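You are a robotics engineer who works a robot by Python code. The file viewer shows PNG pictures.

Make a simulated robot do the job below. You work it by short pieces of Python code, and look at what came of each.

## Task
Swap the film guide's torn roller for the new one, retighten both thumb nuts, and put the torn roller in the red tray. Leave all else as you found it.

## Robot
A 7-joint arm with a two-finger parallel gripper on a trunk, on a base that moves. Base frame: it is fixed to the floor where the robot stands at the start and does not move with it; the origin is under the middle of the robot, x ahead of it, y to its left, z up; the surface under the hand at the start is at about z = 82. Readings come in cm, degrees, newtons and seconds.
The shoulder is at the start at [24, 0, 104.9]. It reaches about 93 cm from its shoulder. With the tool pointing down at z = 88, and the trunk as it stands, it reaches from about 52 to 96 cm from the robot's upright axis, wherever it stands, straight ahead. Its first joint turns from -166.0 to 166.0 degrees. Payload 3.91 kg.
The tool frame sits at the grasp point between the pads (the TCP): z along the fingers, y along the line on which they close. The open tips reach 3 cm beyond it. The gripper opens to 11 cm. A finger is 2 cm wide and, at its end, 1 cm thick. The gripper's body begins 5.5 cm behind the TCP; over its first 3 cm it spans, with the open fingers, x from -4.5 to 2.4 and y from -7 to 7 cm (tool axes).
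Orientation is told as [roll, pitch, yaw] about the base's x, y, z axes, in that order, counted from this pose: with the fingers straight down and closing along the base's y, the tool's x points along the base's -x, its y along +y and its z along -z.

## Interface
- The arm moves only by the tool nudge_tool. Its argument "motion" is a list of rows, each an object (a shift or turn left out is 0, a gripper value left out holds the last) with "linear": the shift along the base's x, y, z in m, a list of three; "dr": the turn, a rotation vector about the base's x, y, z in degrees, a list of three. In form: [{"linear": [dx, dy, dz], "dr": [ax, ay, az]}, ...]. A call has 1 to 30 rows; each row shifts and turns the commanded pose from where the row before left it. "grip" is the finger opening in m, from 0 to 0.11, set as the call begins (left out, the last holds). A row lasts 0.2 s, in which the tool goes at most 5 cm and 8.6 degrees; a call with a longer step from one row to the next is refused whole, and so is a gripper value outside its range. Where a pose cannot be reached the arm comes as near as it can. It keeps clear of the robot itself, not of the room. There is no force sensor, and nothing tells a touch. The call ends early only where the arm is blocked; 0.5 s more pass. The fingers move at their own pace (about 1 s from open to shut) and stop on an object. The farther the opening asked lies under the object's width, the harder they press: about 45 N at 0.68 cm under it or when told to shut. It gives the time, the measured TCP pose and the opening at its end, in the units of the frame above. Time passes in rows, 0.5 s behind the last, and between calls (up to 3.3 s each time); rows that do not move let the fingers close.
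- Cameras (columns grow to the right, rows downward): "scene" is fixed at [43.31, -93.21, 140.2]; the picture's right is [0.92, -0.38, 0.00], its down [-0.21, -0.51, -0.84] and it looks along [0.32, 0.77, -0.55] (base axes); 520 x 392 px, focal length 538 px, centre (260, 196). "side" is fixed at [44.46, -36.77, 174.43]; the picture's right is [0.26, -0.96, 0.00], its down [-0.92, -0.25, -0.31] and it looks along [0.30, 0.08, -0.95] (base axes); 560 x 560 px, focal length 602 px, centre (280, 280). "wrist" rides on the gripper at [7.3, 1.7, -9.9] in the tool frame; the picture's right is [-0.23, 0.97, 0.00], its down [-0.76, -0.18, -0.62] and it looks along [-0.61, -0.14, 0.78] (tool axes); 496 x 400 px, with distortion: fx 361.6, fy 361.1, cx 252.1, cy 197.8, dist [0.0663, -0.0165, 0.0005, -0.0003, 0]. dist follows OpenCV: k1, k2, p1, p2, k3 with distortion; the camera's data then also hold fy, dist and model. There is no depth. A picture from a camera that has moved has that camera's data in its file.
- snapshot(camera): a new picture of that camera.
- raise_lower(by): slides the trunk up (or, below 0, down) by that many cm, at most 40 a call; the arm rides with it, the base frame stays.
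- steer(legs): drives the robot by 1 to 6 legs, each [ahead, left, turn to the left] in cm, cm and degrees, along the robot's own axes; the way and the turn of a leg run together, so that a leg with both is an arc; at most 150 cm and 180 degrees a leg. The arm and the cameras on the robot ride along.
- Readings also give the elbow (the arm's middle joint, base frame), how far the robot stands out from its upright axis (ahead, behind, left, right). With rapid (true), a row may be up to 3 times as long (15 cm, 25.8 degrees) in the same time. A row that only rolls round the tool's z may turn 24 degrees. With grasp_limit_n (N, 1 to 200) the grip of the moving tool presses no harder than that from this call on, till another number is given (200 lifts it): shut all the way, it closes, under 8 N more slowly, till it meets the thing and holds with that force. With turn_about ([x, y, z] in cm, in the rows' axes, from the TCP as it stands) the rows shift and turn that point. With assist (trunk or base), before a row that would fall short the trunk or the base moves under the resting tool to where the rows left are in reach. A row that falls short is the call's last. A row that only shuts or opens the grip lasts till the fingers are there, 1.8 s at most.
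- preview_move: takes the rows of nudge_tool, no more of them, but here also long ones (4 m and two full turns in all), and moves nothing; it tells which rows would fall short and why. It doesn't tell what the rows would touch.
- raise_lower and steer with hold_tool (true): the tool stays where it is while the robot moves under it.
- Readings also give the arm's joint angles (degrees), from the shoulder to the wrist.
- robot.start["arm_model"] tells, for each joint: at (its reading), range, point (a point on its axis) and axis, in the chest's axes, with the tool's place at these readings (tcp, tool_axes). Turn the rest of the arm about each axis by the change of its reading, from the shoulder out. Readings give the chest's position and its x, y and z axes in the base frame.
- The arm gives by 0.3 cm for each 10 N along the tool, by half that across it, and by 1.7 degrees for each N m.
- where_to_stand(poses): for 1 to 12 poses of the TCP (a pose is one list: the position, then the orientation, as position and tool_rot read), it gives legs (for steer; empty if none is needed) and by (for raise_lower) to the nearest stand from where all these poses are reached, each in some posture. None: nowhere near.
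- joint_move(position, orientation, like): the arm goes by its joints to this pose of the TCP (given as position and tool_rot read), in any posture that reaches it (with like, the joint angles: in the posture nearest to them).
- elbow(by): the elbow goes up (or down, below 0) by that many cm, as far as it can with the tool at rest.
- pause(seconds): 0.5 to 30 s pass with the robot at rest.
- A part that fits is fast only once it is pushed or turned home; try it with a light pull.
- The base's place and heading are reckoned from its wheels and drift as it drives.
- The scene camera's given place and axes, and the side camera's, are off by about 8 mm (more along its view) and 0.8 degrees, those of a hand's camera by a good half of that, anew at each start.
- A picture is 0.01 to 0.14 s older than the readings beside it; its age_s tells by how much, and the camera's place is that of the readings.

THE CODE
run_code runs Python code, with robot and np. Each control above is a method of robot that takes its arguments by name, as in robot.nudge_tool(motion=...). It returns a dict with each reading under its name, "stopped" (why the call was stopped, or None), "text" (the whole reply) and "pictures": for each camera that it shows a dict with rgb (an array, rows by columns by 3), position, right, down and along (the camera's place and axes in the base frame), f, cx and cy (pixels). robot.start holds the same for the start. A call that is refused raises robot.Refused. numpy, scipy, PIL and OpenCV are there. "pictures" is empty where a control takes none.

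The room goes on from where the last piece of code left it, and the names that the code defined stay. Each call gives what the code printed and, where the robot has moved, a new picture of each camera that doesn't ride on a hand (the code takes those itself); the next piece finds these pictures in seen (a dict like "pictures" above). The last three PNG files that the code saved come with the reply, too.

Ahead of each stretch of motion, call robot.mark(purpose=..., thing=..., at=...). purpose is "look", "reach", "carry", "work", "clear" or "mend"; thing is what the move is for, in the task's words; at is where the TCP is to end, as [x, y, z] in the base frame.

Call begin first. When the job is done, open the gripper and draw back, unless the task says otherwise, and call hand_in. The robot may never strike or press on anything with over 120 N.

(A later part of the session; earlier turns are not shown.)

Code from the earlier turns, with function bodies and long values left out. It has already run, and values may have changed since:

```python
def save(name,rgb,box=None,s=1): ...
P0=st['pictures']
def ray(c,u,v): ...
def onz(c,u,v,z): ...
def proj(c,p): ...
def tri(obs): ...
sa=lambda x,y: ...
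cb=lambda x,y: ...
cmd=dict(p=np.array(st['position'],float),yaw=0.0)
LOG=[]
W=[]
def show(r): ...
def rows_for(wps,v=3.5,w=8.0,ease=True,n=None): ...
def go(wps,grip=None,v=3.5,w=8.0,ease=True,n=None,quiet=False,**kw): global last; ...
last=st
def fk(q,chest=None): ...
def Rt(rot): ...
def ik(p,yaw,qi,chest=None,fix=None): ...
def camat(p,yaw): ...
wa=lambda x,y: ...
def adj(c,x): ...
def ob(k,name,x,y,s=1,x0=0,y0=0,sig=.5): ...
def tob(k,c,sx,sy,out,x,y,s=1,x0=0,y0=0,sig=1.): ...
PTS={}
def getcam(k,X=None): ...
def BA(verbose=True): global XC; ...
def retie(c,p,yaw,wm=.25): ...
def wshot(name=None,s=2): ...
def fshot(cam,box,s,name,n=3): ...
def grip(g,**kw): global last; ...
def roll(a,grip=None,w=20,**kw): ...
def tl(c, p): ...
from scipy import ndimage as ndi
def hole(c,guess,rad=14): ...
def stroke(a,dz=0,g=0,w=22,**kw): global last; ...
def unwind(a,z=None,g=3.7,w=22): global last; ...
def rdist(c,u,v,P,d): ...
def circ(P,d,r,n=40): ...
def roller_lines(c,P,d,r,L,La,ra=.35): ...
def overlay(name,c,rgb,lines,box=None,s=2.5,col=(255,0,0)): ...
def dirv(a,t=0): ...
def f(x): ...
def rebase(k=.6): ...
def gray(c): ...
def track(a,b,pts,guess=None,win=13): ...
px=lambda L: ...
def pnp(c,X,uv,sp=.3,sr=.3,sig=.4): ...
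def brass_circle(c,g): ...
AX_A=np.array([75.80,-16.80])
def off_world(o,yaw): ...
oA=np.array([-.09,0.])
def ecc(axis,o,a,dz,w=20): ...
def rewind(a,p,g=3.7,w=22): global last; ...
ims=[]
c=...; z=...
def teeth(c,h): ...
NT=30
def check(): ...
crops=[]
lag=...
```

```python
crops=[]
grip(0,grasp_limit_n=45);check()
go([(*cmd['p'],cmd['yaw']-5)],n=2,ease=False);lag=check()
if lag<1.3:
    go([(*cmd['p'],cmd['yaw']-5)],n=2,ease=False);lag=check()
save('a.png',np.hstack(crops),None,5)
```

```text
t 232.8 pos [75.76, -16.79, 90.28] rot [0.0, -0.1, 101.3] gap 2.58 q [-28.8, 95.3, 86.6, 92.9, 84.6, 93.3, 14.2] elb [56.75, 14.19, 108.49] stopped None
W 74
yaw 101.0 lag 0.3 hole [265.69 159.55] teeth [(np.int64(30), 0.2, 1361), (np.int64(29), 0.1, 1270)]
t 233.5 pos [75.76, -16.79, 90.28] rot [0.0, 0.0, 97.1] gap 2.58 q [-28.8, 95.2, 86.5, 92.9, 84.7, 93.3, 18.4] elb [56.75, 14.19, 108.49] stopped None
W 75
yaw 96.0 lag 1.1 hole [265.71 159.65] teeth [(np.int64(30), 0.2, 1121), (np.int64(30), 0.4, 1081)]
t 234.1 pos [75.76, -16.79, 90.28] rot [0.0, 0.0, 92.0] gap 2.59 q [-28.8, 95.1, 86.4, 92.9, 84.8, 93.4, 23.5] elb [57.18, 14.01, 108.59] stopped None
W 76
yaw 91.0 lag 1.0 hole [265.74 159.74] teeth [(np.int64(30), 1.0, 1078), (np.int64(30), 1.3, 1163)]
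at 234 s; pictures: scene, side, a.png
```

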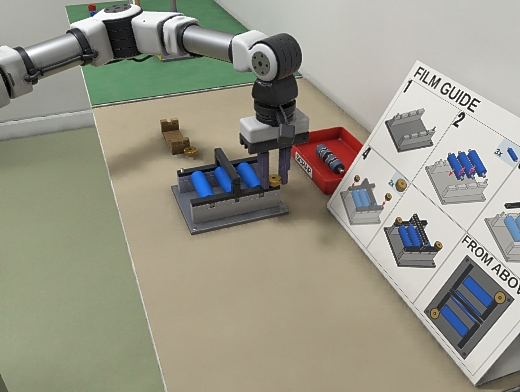

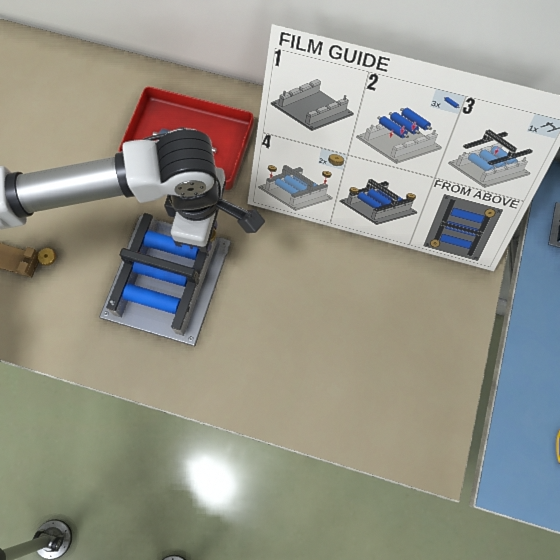

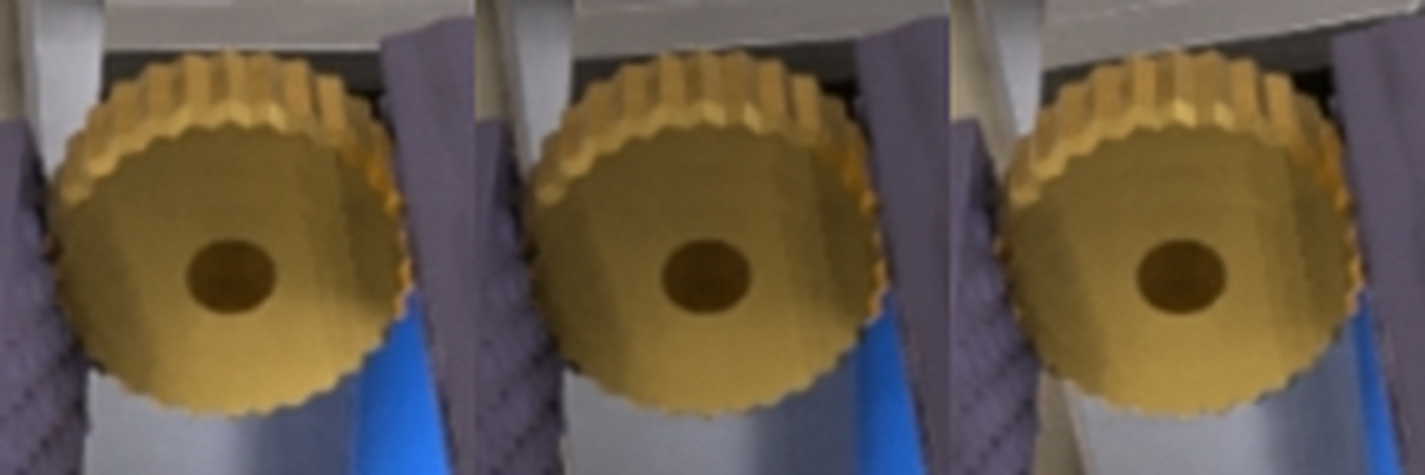

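```python
go([(*cmd['p'],cmd['yaw']-5)],n=2,ease=False);lag=check()
save('a.png',np.hstack(crops[-2:]),None,6)
im=fshot('scene',(255,160,295,200),16,'c.png')
save('c.png',np.hstack([P0['scene']['rgb'][160:200,255:295],im[160:200,255:295]]),None,16)
```

```text
t 234.8 pos [75.76, -16.78, 90.28] rot [0.0, -0.2, 86.9] gap 2.63 q [-28.8, 95.0, 86.3, 92.9, 84.8, 93.5, 28.6] elb [57.31, 14.27, 108.45] stopped None
W 77
yaw 86.0 lag 0.9 hole [265.78 159.71] teeth [(np.int64(29), 5.2, 1020), (np.int64(31), 5.5, 976)]
at 235 s; pictures: scene, side, a.png, c.png
```

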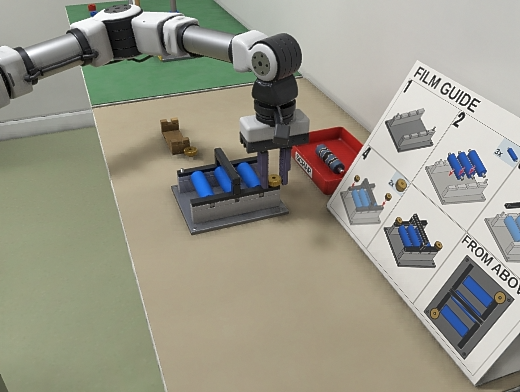

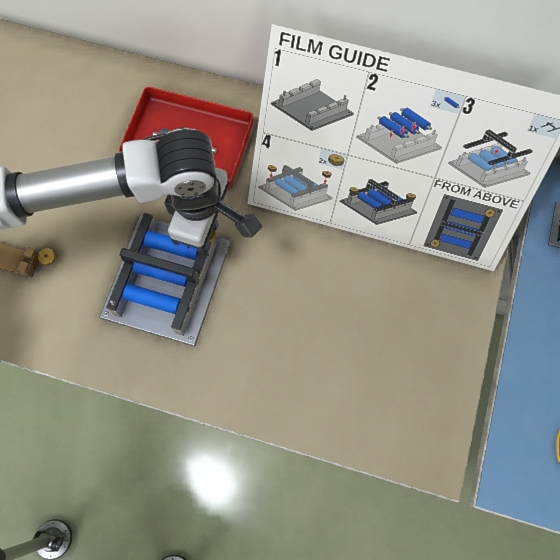

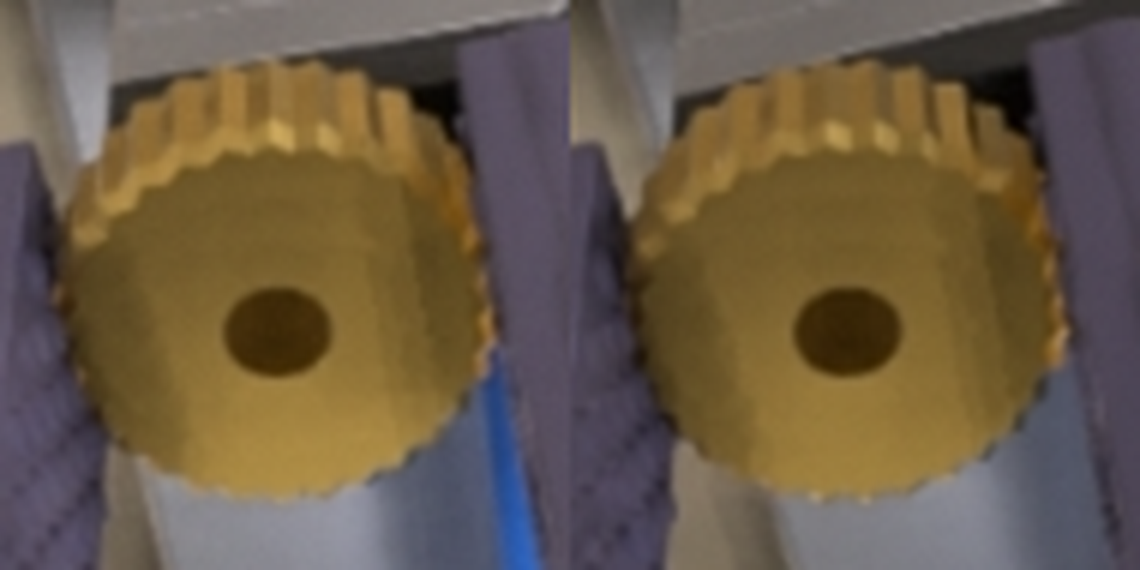

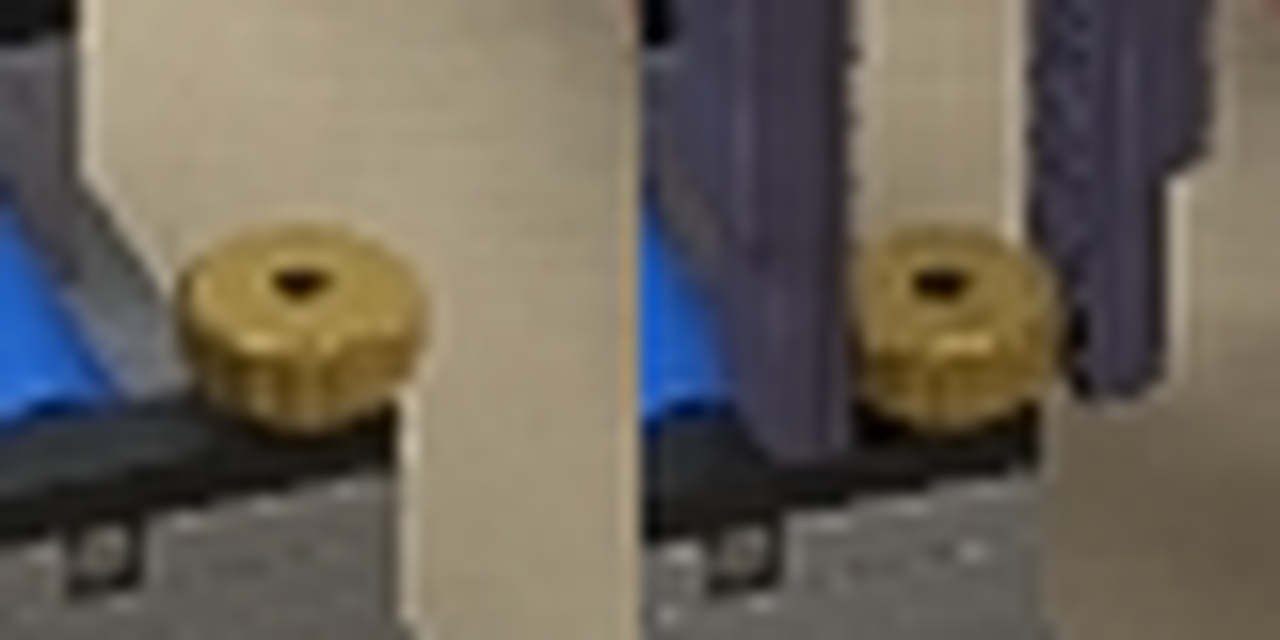

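```python
robot.mark(purpose='clear',thing='far thumb nut',at=[75.8,-16.8,94.5])
grip(3.9)
rebase(.5)
robot.mark(purpose='mend',thing='dropped near thumb nut',at=[67.0,8.3,85.2])
wp=[(75.78,-16.78,93.3,88),(75,-14,96,120),(69,3,95.5,250),(67,8.3,92,285),(67,8.3,89.3,290)]
rows,_=rows_for(wp+[(67,8.3,85.2,290)],v=2.5,w=8.4)
pv=robot.preview_move(motion=rows[:30])['text'];print(pv,len(rows))
if pv.startswith('every'):
    go(wp,v=2.5,w=8.4)
    c=wshot('a.png',2.5)
    save('b.png',c['rgb'],(220,60,320,160),10)
    cc=getcam(len(W)-1);print(proj(cc,PTS['nB']))
```

```text
t 235.5 pos [75.76, -16.79, 90.28] rot [-0.1, 0.0, 86.1] gap 3.89 q [-28.8, 95.0, 86.3, 92.9, 84.8, 93.5, 29.4] elb [57.31, 14.27, 108.45] stopped None
every row is in reach 29
t 241.6 pos [66.84, 8.51, 89.35] rot [0.0, 0.2, -69.9] gap 3.89 q [-69.5, 108.9, 94.0, 116.2, 74.6, 78.4, -154.5] elb [39.45, 30.77, 116.11] stopped None
W 78
[263.93 110.42]
at 242 s; pictures: scene, side, a.png, b.png
```

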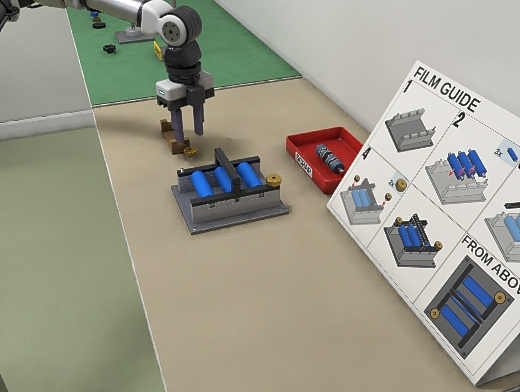

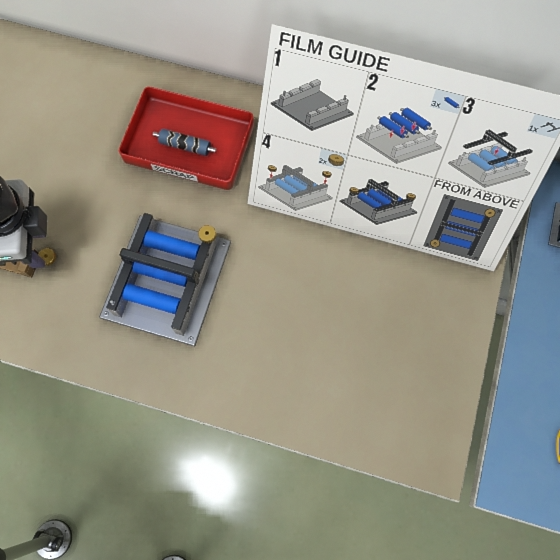

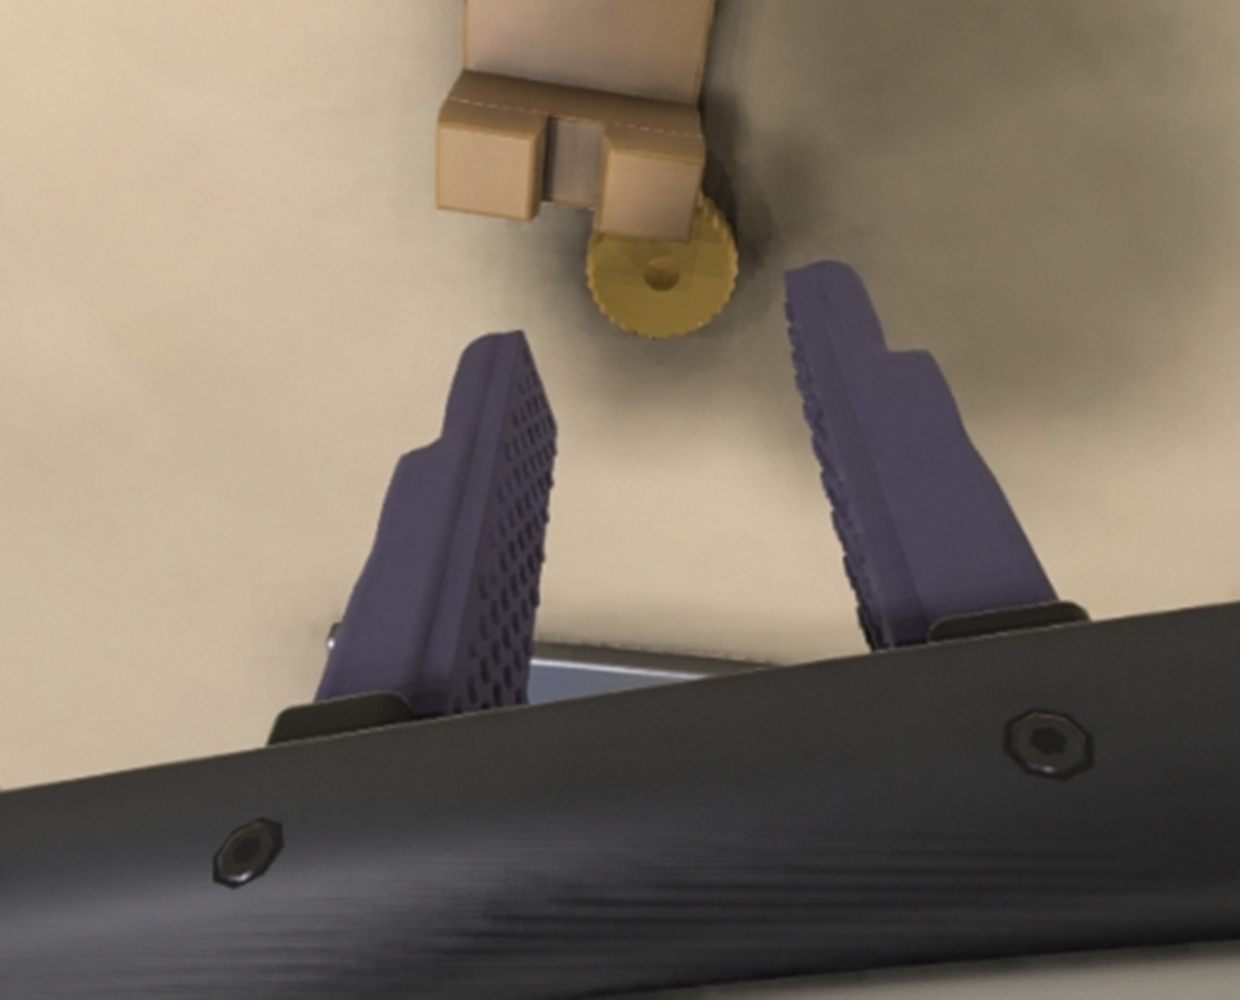

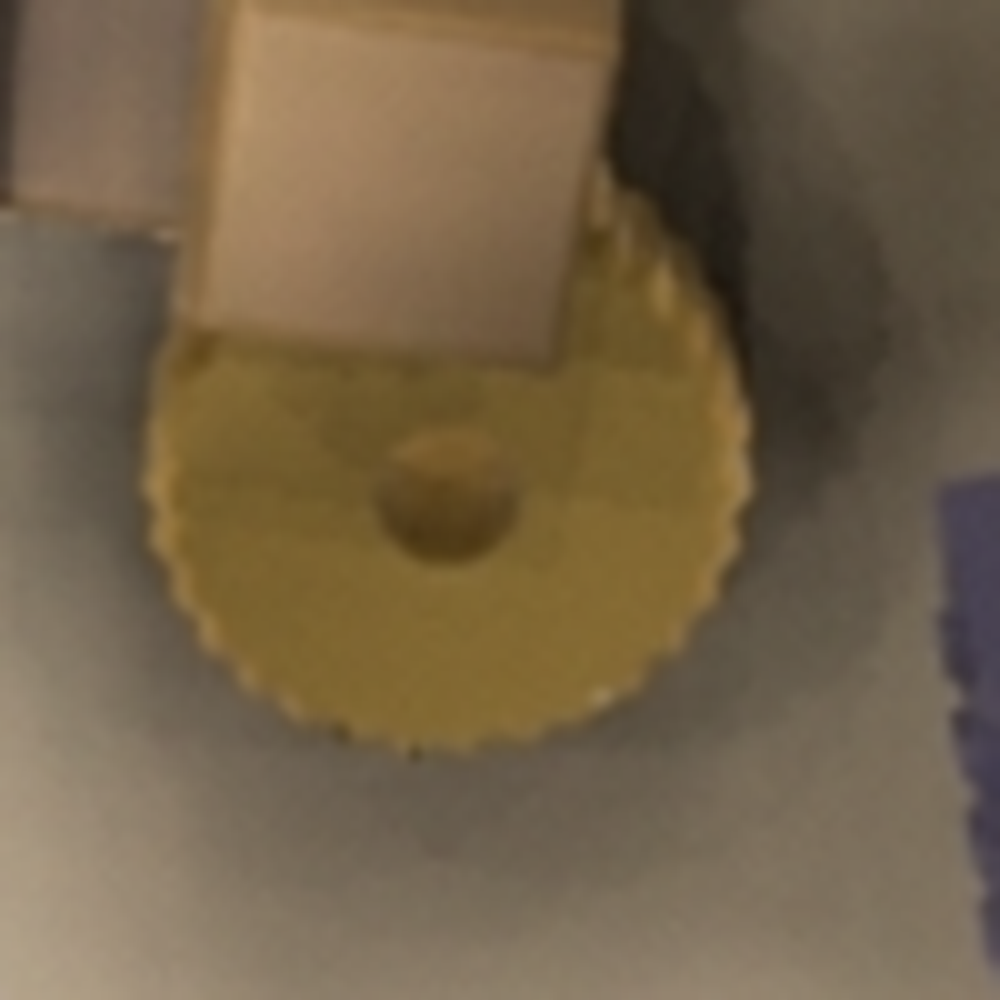

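```python
c=W[78];cc=getcam(78)
n=onz(cc,264.3,109.1,83.28);print(n,tl(c,n))
for p in [(689,240),(437,208)]:
    q=onz(cc,*px(p),85.4);print(q,tl(c,q))
d=n[:2]-c['tcp'][:2]
tgt=cmd['p'][:2]+d;print(tgt)
go([(tgt[0],tgt[1],87.5,290),(tgt[0],tgt[1],85.15,290)],grip=3.5,v=1.1)
c=wshot('a.png',2.5);save('b.png',c['rgb'],(215,105,315,205),10)
fshot('scene',(165,120,215,170),18,'c.png');
```

```text
[67.    8.34 83.28] [-0.04  0.03  6.03]
[67.16  9.9  85.4 ] [1.38 0.72 3.91]
[63.33  9.93 85.4 ] [ 2.72 -2.87  3.92]
[67.04  8.28]
t 243.0 pos [66.91, 8.47, 85.23] rot [0.0, 0.2, -69.9] gap 3.51 q [-68.2, 106.3, 98.9, 116.7, 79.1, 75.1, -155.8] elb [40.03, 30.81, 114.16] stopped None
W 79
at 243 s; pictures: scene, side, a.png, b.png, c.png
```

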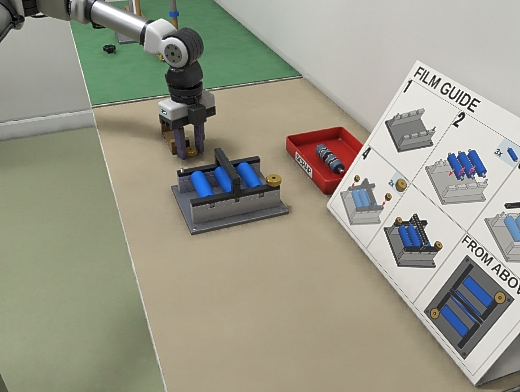

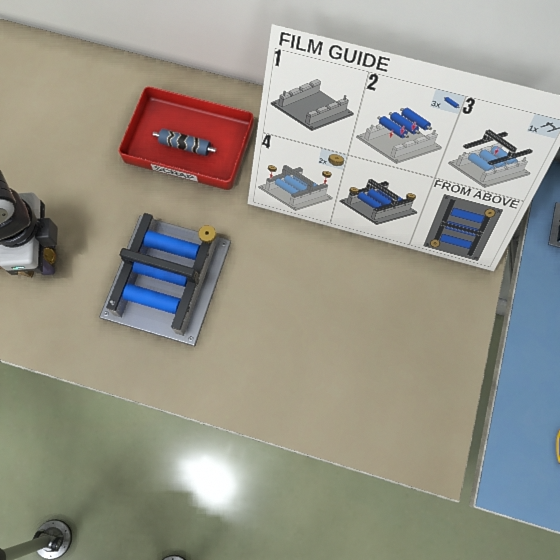

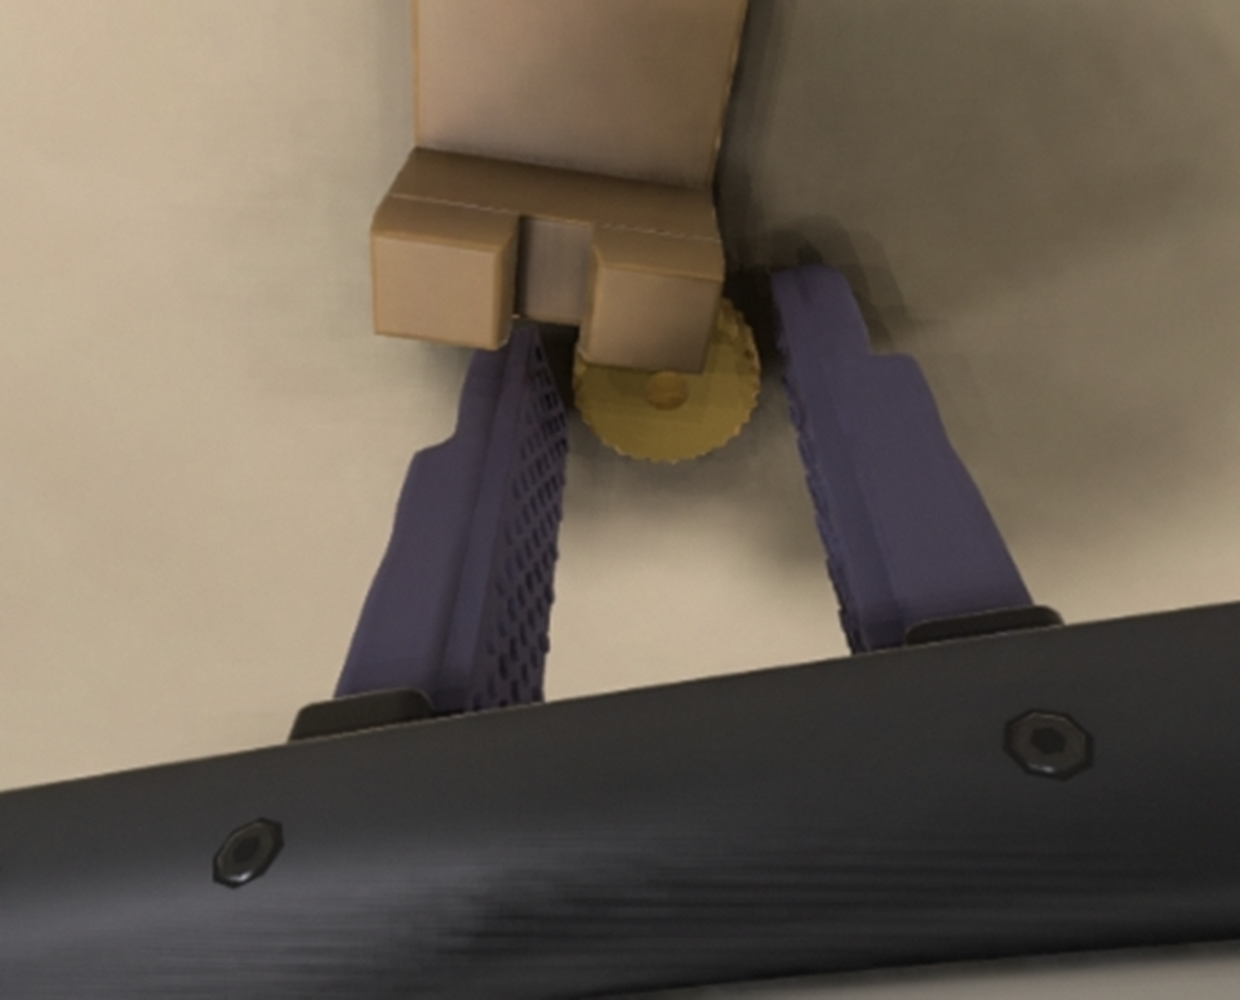

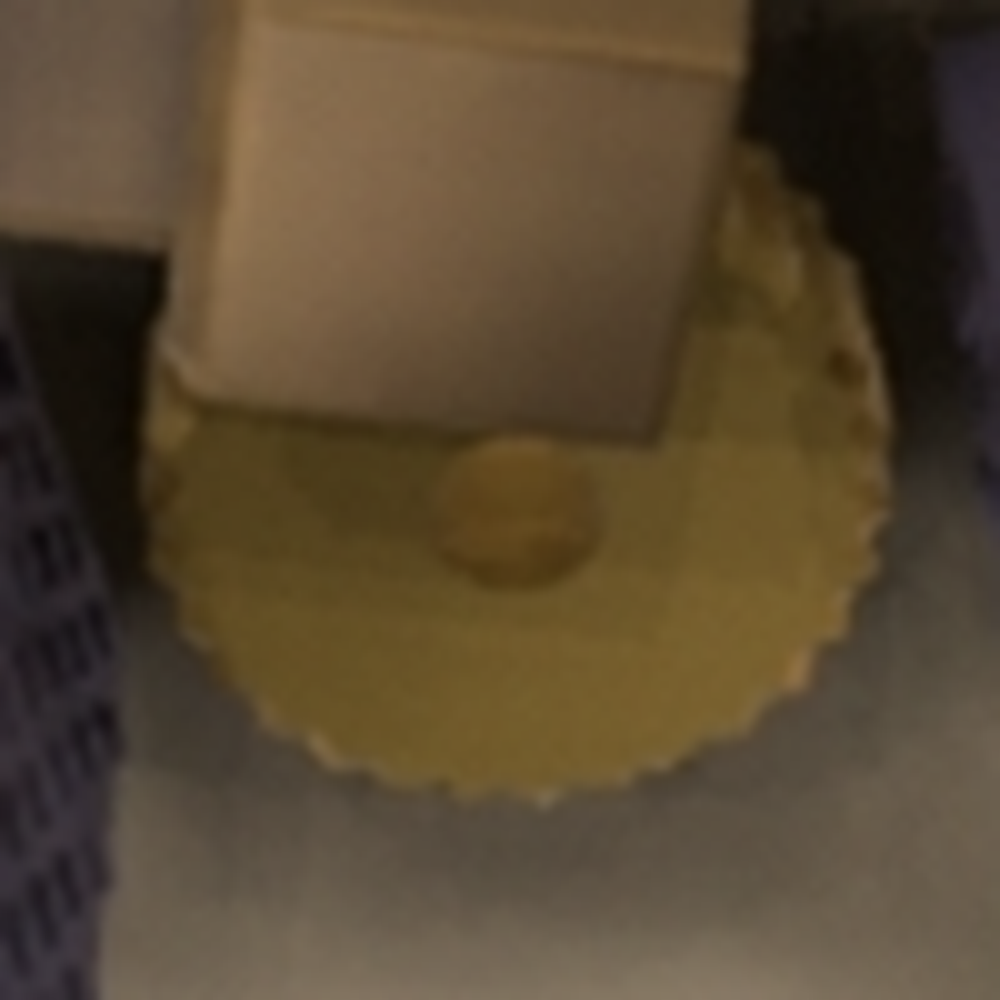

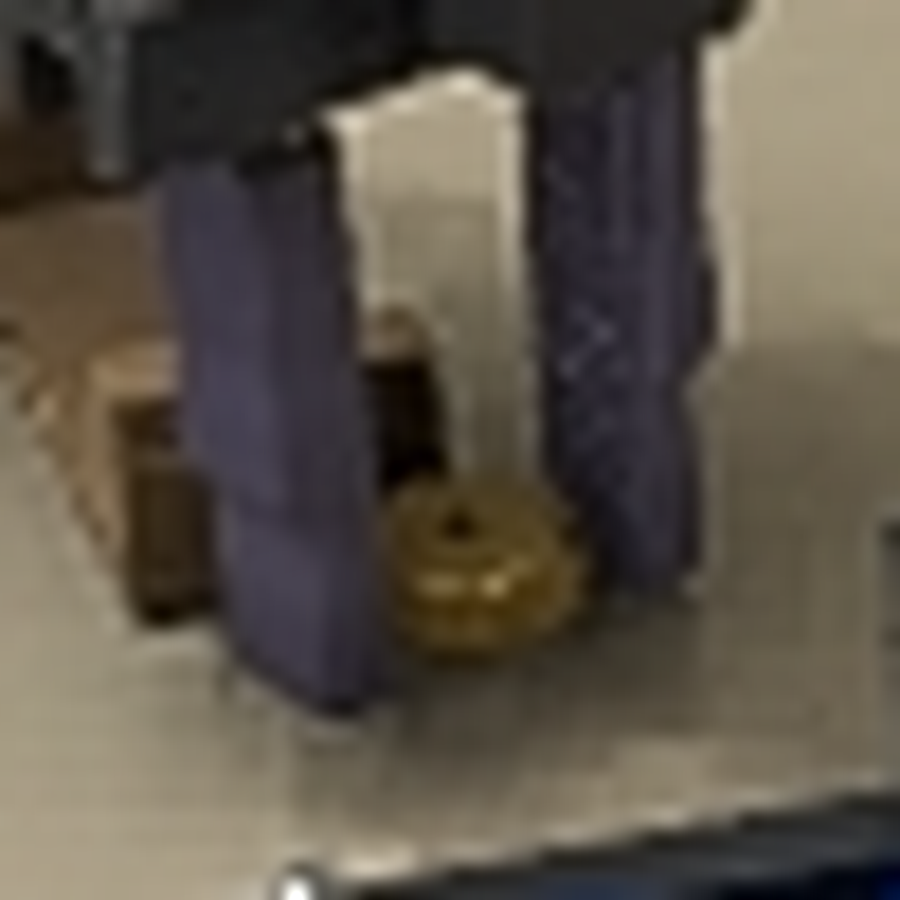

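```python
grip(0,grasp_limit_n=15)
c=wshot()
rebase(.5)
robot.mark(purpose='carry',thing='near thumb nut',at=[61.63,-6.03,90.8])
x,y=cmd['p'][:2]
go([(x,y-.2,86.2,290),(x-.2,y-1,88.5,289),(65.5,4.5,92,285),(62.2,-4,93.5,277),(61.63,-6.03,93.3,275),(61.63,-6.03,92.85,275)],v=1.6)
c=wshot('a.png',2.5);print(hole(c,(265,156)))
save('b.png',np.hstack([W[60]['rgb'][70:200,200:330],c['rgb'][70:200,200:330]]),None,6)
im=fshot('scene',(162,140,202,185),22,'c.png');
```

```text
t 244.2 pos [66.92, 8.46, 85.21] rot [0.0, 0.2, -69.9] gap 2.65 q [-68.2, 106.2, 98.9, 116.7, 79.1, 75.1, -155.8] elb [40.03, 30.81, 114.16] stopped None
W 80
t 247.5 pos [61.65, -5.79, 92.78] rot [0.0, -0.2, -85.1] gap 2.64 q [-56.6, 109.6, 85.9, 126.3, 71.8, 81.6, -164.1] elb [45.69, 26.35, 117.54] stopped None
W 81
(array([264.53, 156.46]), np.float64(192.82729525339488))
at 247 s; pictures: scene, side, a.png, b.png, c.png
```

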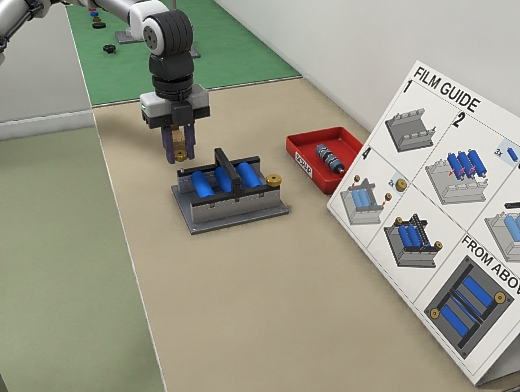

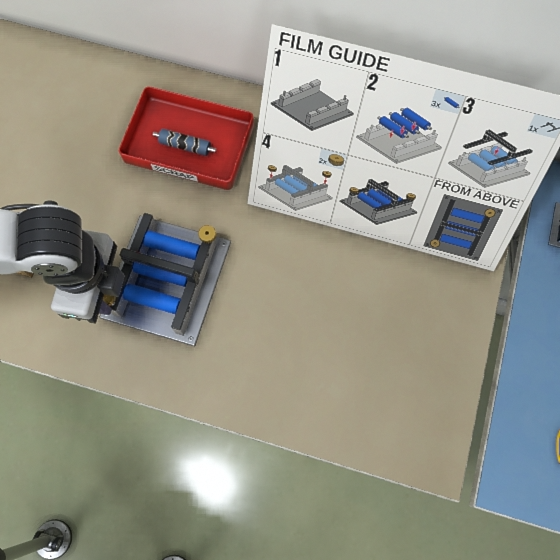

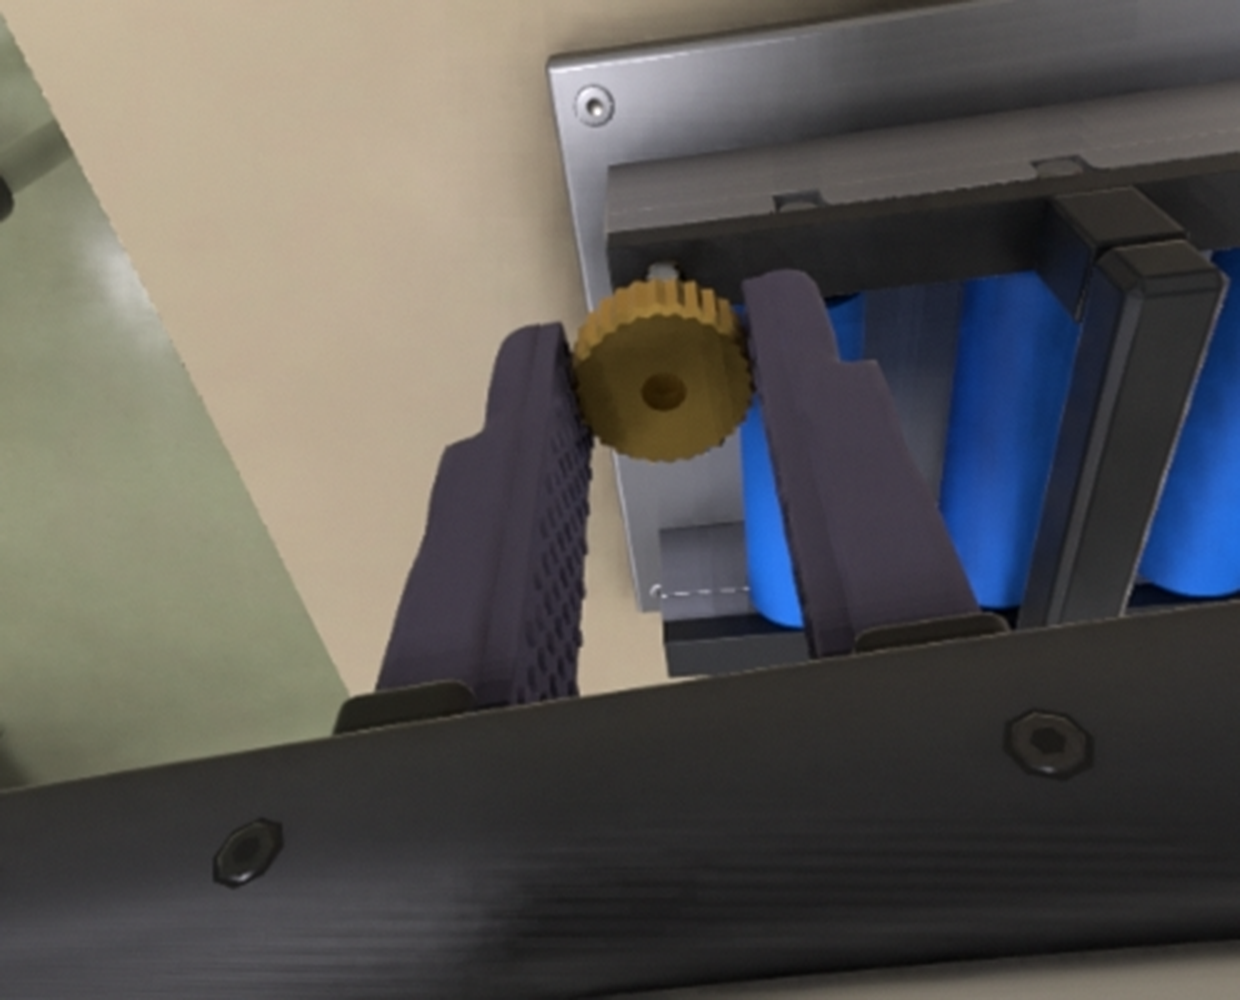

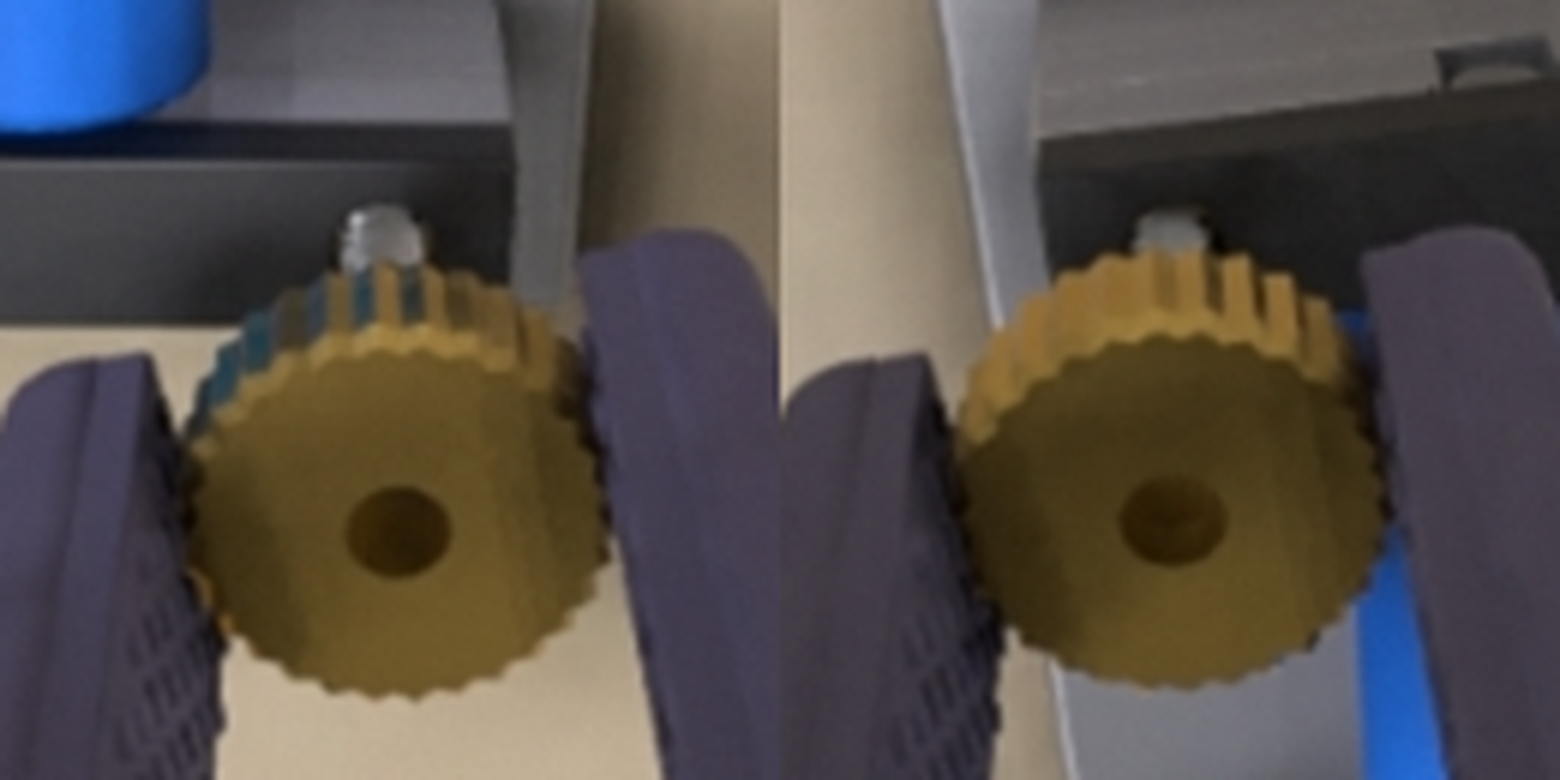

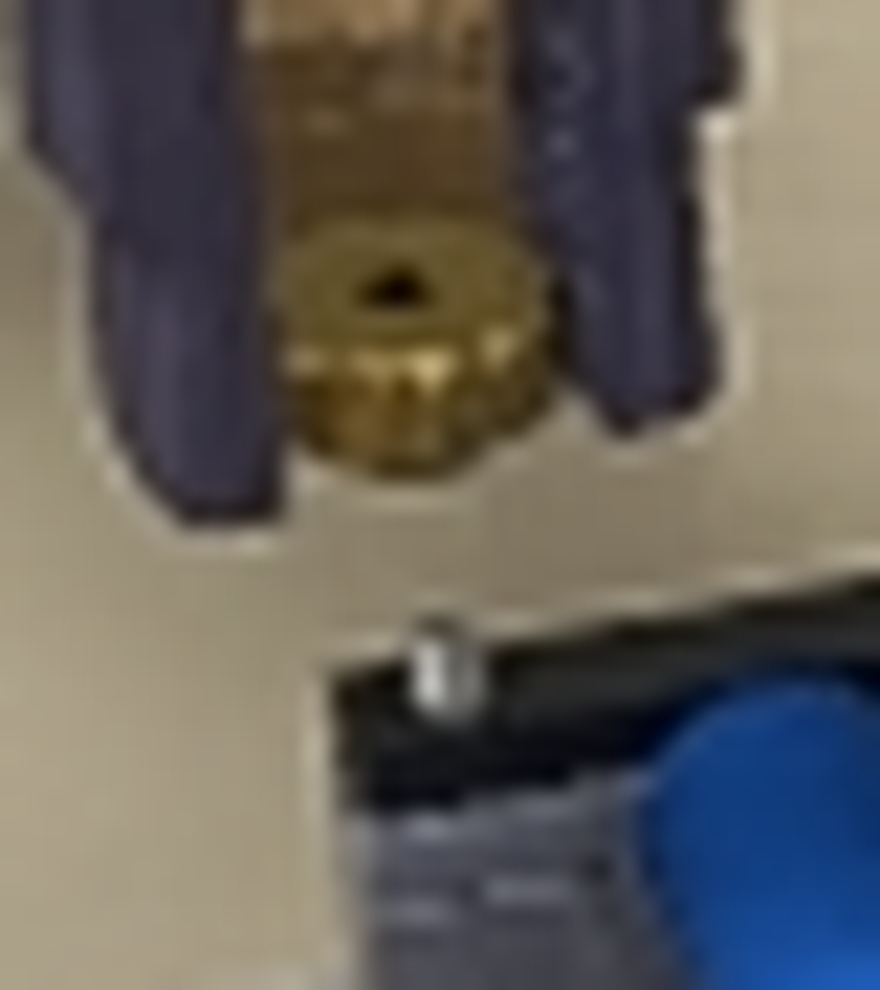

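```python
ims=[robot.snapshot(camera='wrist')['pictures']['wrist']['rgb'].astype(float) for i in range(6)]
now=np.mean(ims,0)
def cr(im): 
    a=im[108:198,220:310].astype(float);return np.clip(a*(120/np.median(a[30:70,20:70,0])),0,255).astype(np.uint8)
save('a.png',np.vstack([np.hstack([cr(W[16]['rgb']),cr(now)]),np.hstack([cr(W[34]['rgb']),cr(W[60]['rgb'])])]),None,7)
cs=getcam('scene')
b=tri([(getcam(81),265.0,156.3),(cs,162+397/22-.5,140+290/22-.5)]);print(b,tl(W[81],b[0]))
b=tri([(getcam(16),265.06,154.39),(cs,150+473/15-.5,130+457/15-.5)]);print(b,tl(W[16],b[0]))
for k,p in [(60,(200+383/6-.5,70+204/6-.5)),(32,(190+363/5-.5,50+270/5-.5)),(81,(200+(1173-780)/6-.5,70+210/6-.5))]:
    q=onz(getcam(k),*p,87.05);print(k,q,tl(W[k],q))
```

```text
(array([61.63, -5.96, 90.92]), [0.01, 0.01]) [ 0.02 -0.    1.92]
(array([61.71, -6.09, 89.42]), [0.05, 0.05]) [-0.03  0.03  2.1 ]
60 [ 75.74 -16.44  87.05] [0.33 0.06 5.82]
32 [ 75.77 -16.48  87.05] [0.36 0.01 5.78]
81 [61.74 -5.69 87.05] [0.28 0.13 5.78]
at 247 s; pictures: a.png
```

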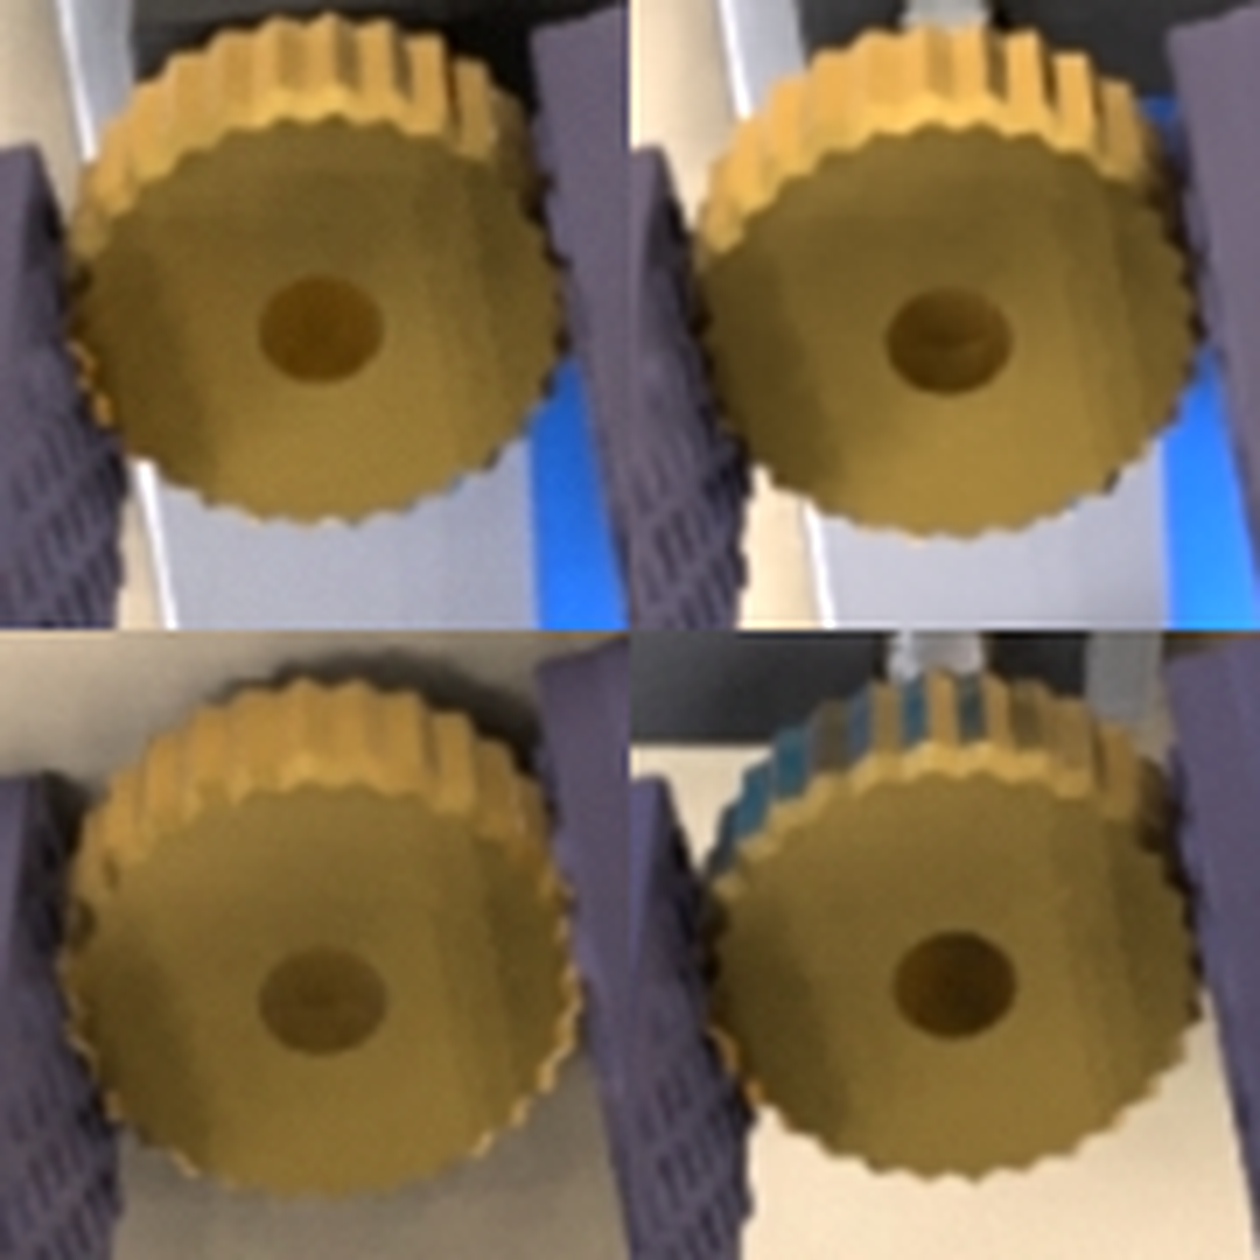

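```python
for k,p in [(14,(591,133)),(12,(589,131)),(81,(594,106))]:
    q=onz(getcam(k),*px(p),82.72);print(k,(q-W[k]['tcp'])[:2])
oB=np.array([.03,-.02])
p=cmd['p'][:2]+[.10,-.08];AX_B=p+off_world(oB,275);print(p,AX_B)
go([(p[0],p[1],92.2,275),(p[0],p[1],90.78,275)],v=.4)
c=wshot('a.png',2.5);print(hole(c,(265,156)))
im=fshot('scene',(150,130,220,195),15,'c.png');
save('b.png',np.hstack([W[14]['rgb'][30:200,190:330],c['rgb'][30:200,190:330]]),None,5)
```

```text
14 [-1.07  1.81]
12 [-1.09  1.84]
81 [-1.03  1.88]
[61.73 -6.11] [61.71 -6.08]
t 249.3 pos [61.58, -6.02, 90.9] rot [-0.1, -0.1, -85.2] gap 2.67 q [-55.7, 108.6, 88.6, 126.5, 74.0, 80.1, -164.6] elb [46.07, 26.52, 116.53] stopped None
W 82
(array([264.92, 156.35]), np.float64(204.8499971550801))
at 249 s; pictures: scene, side, a.png, c.png, b.png
```

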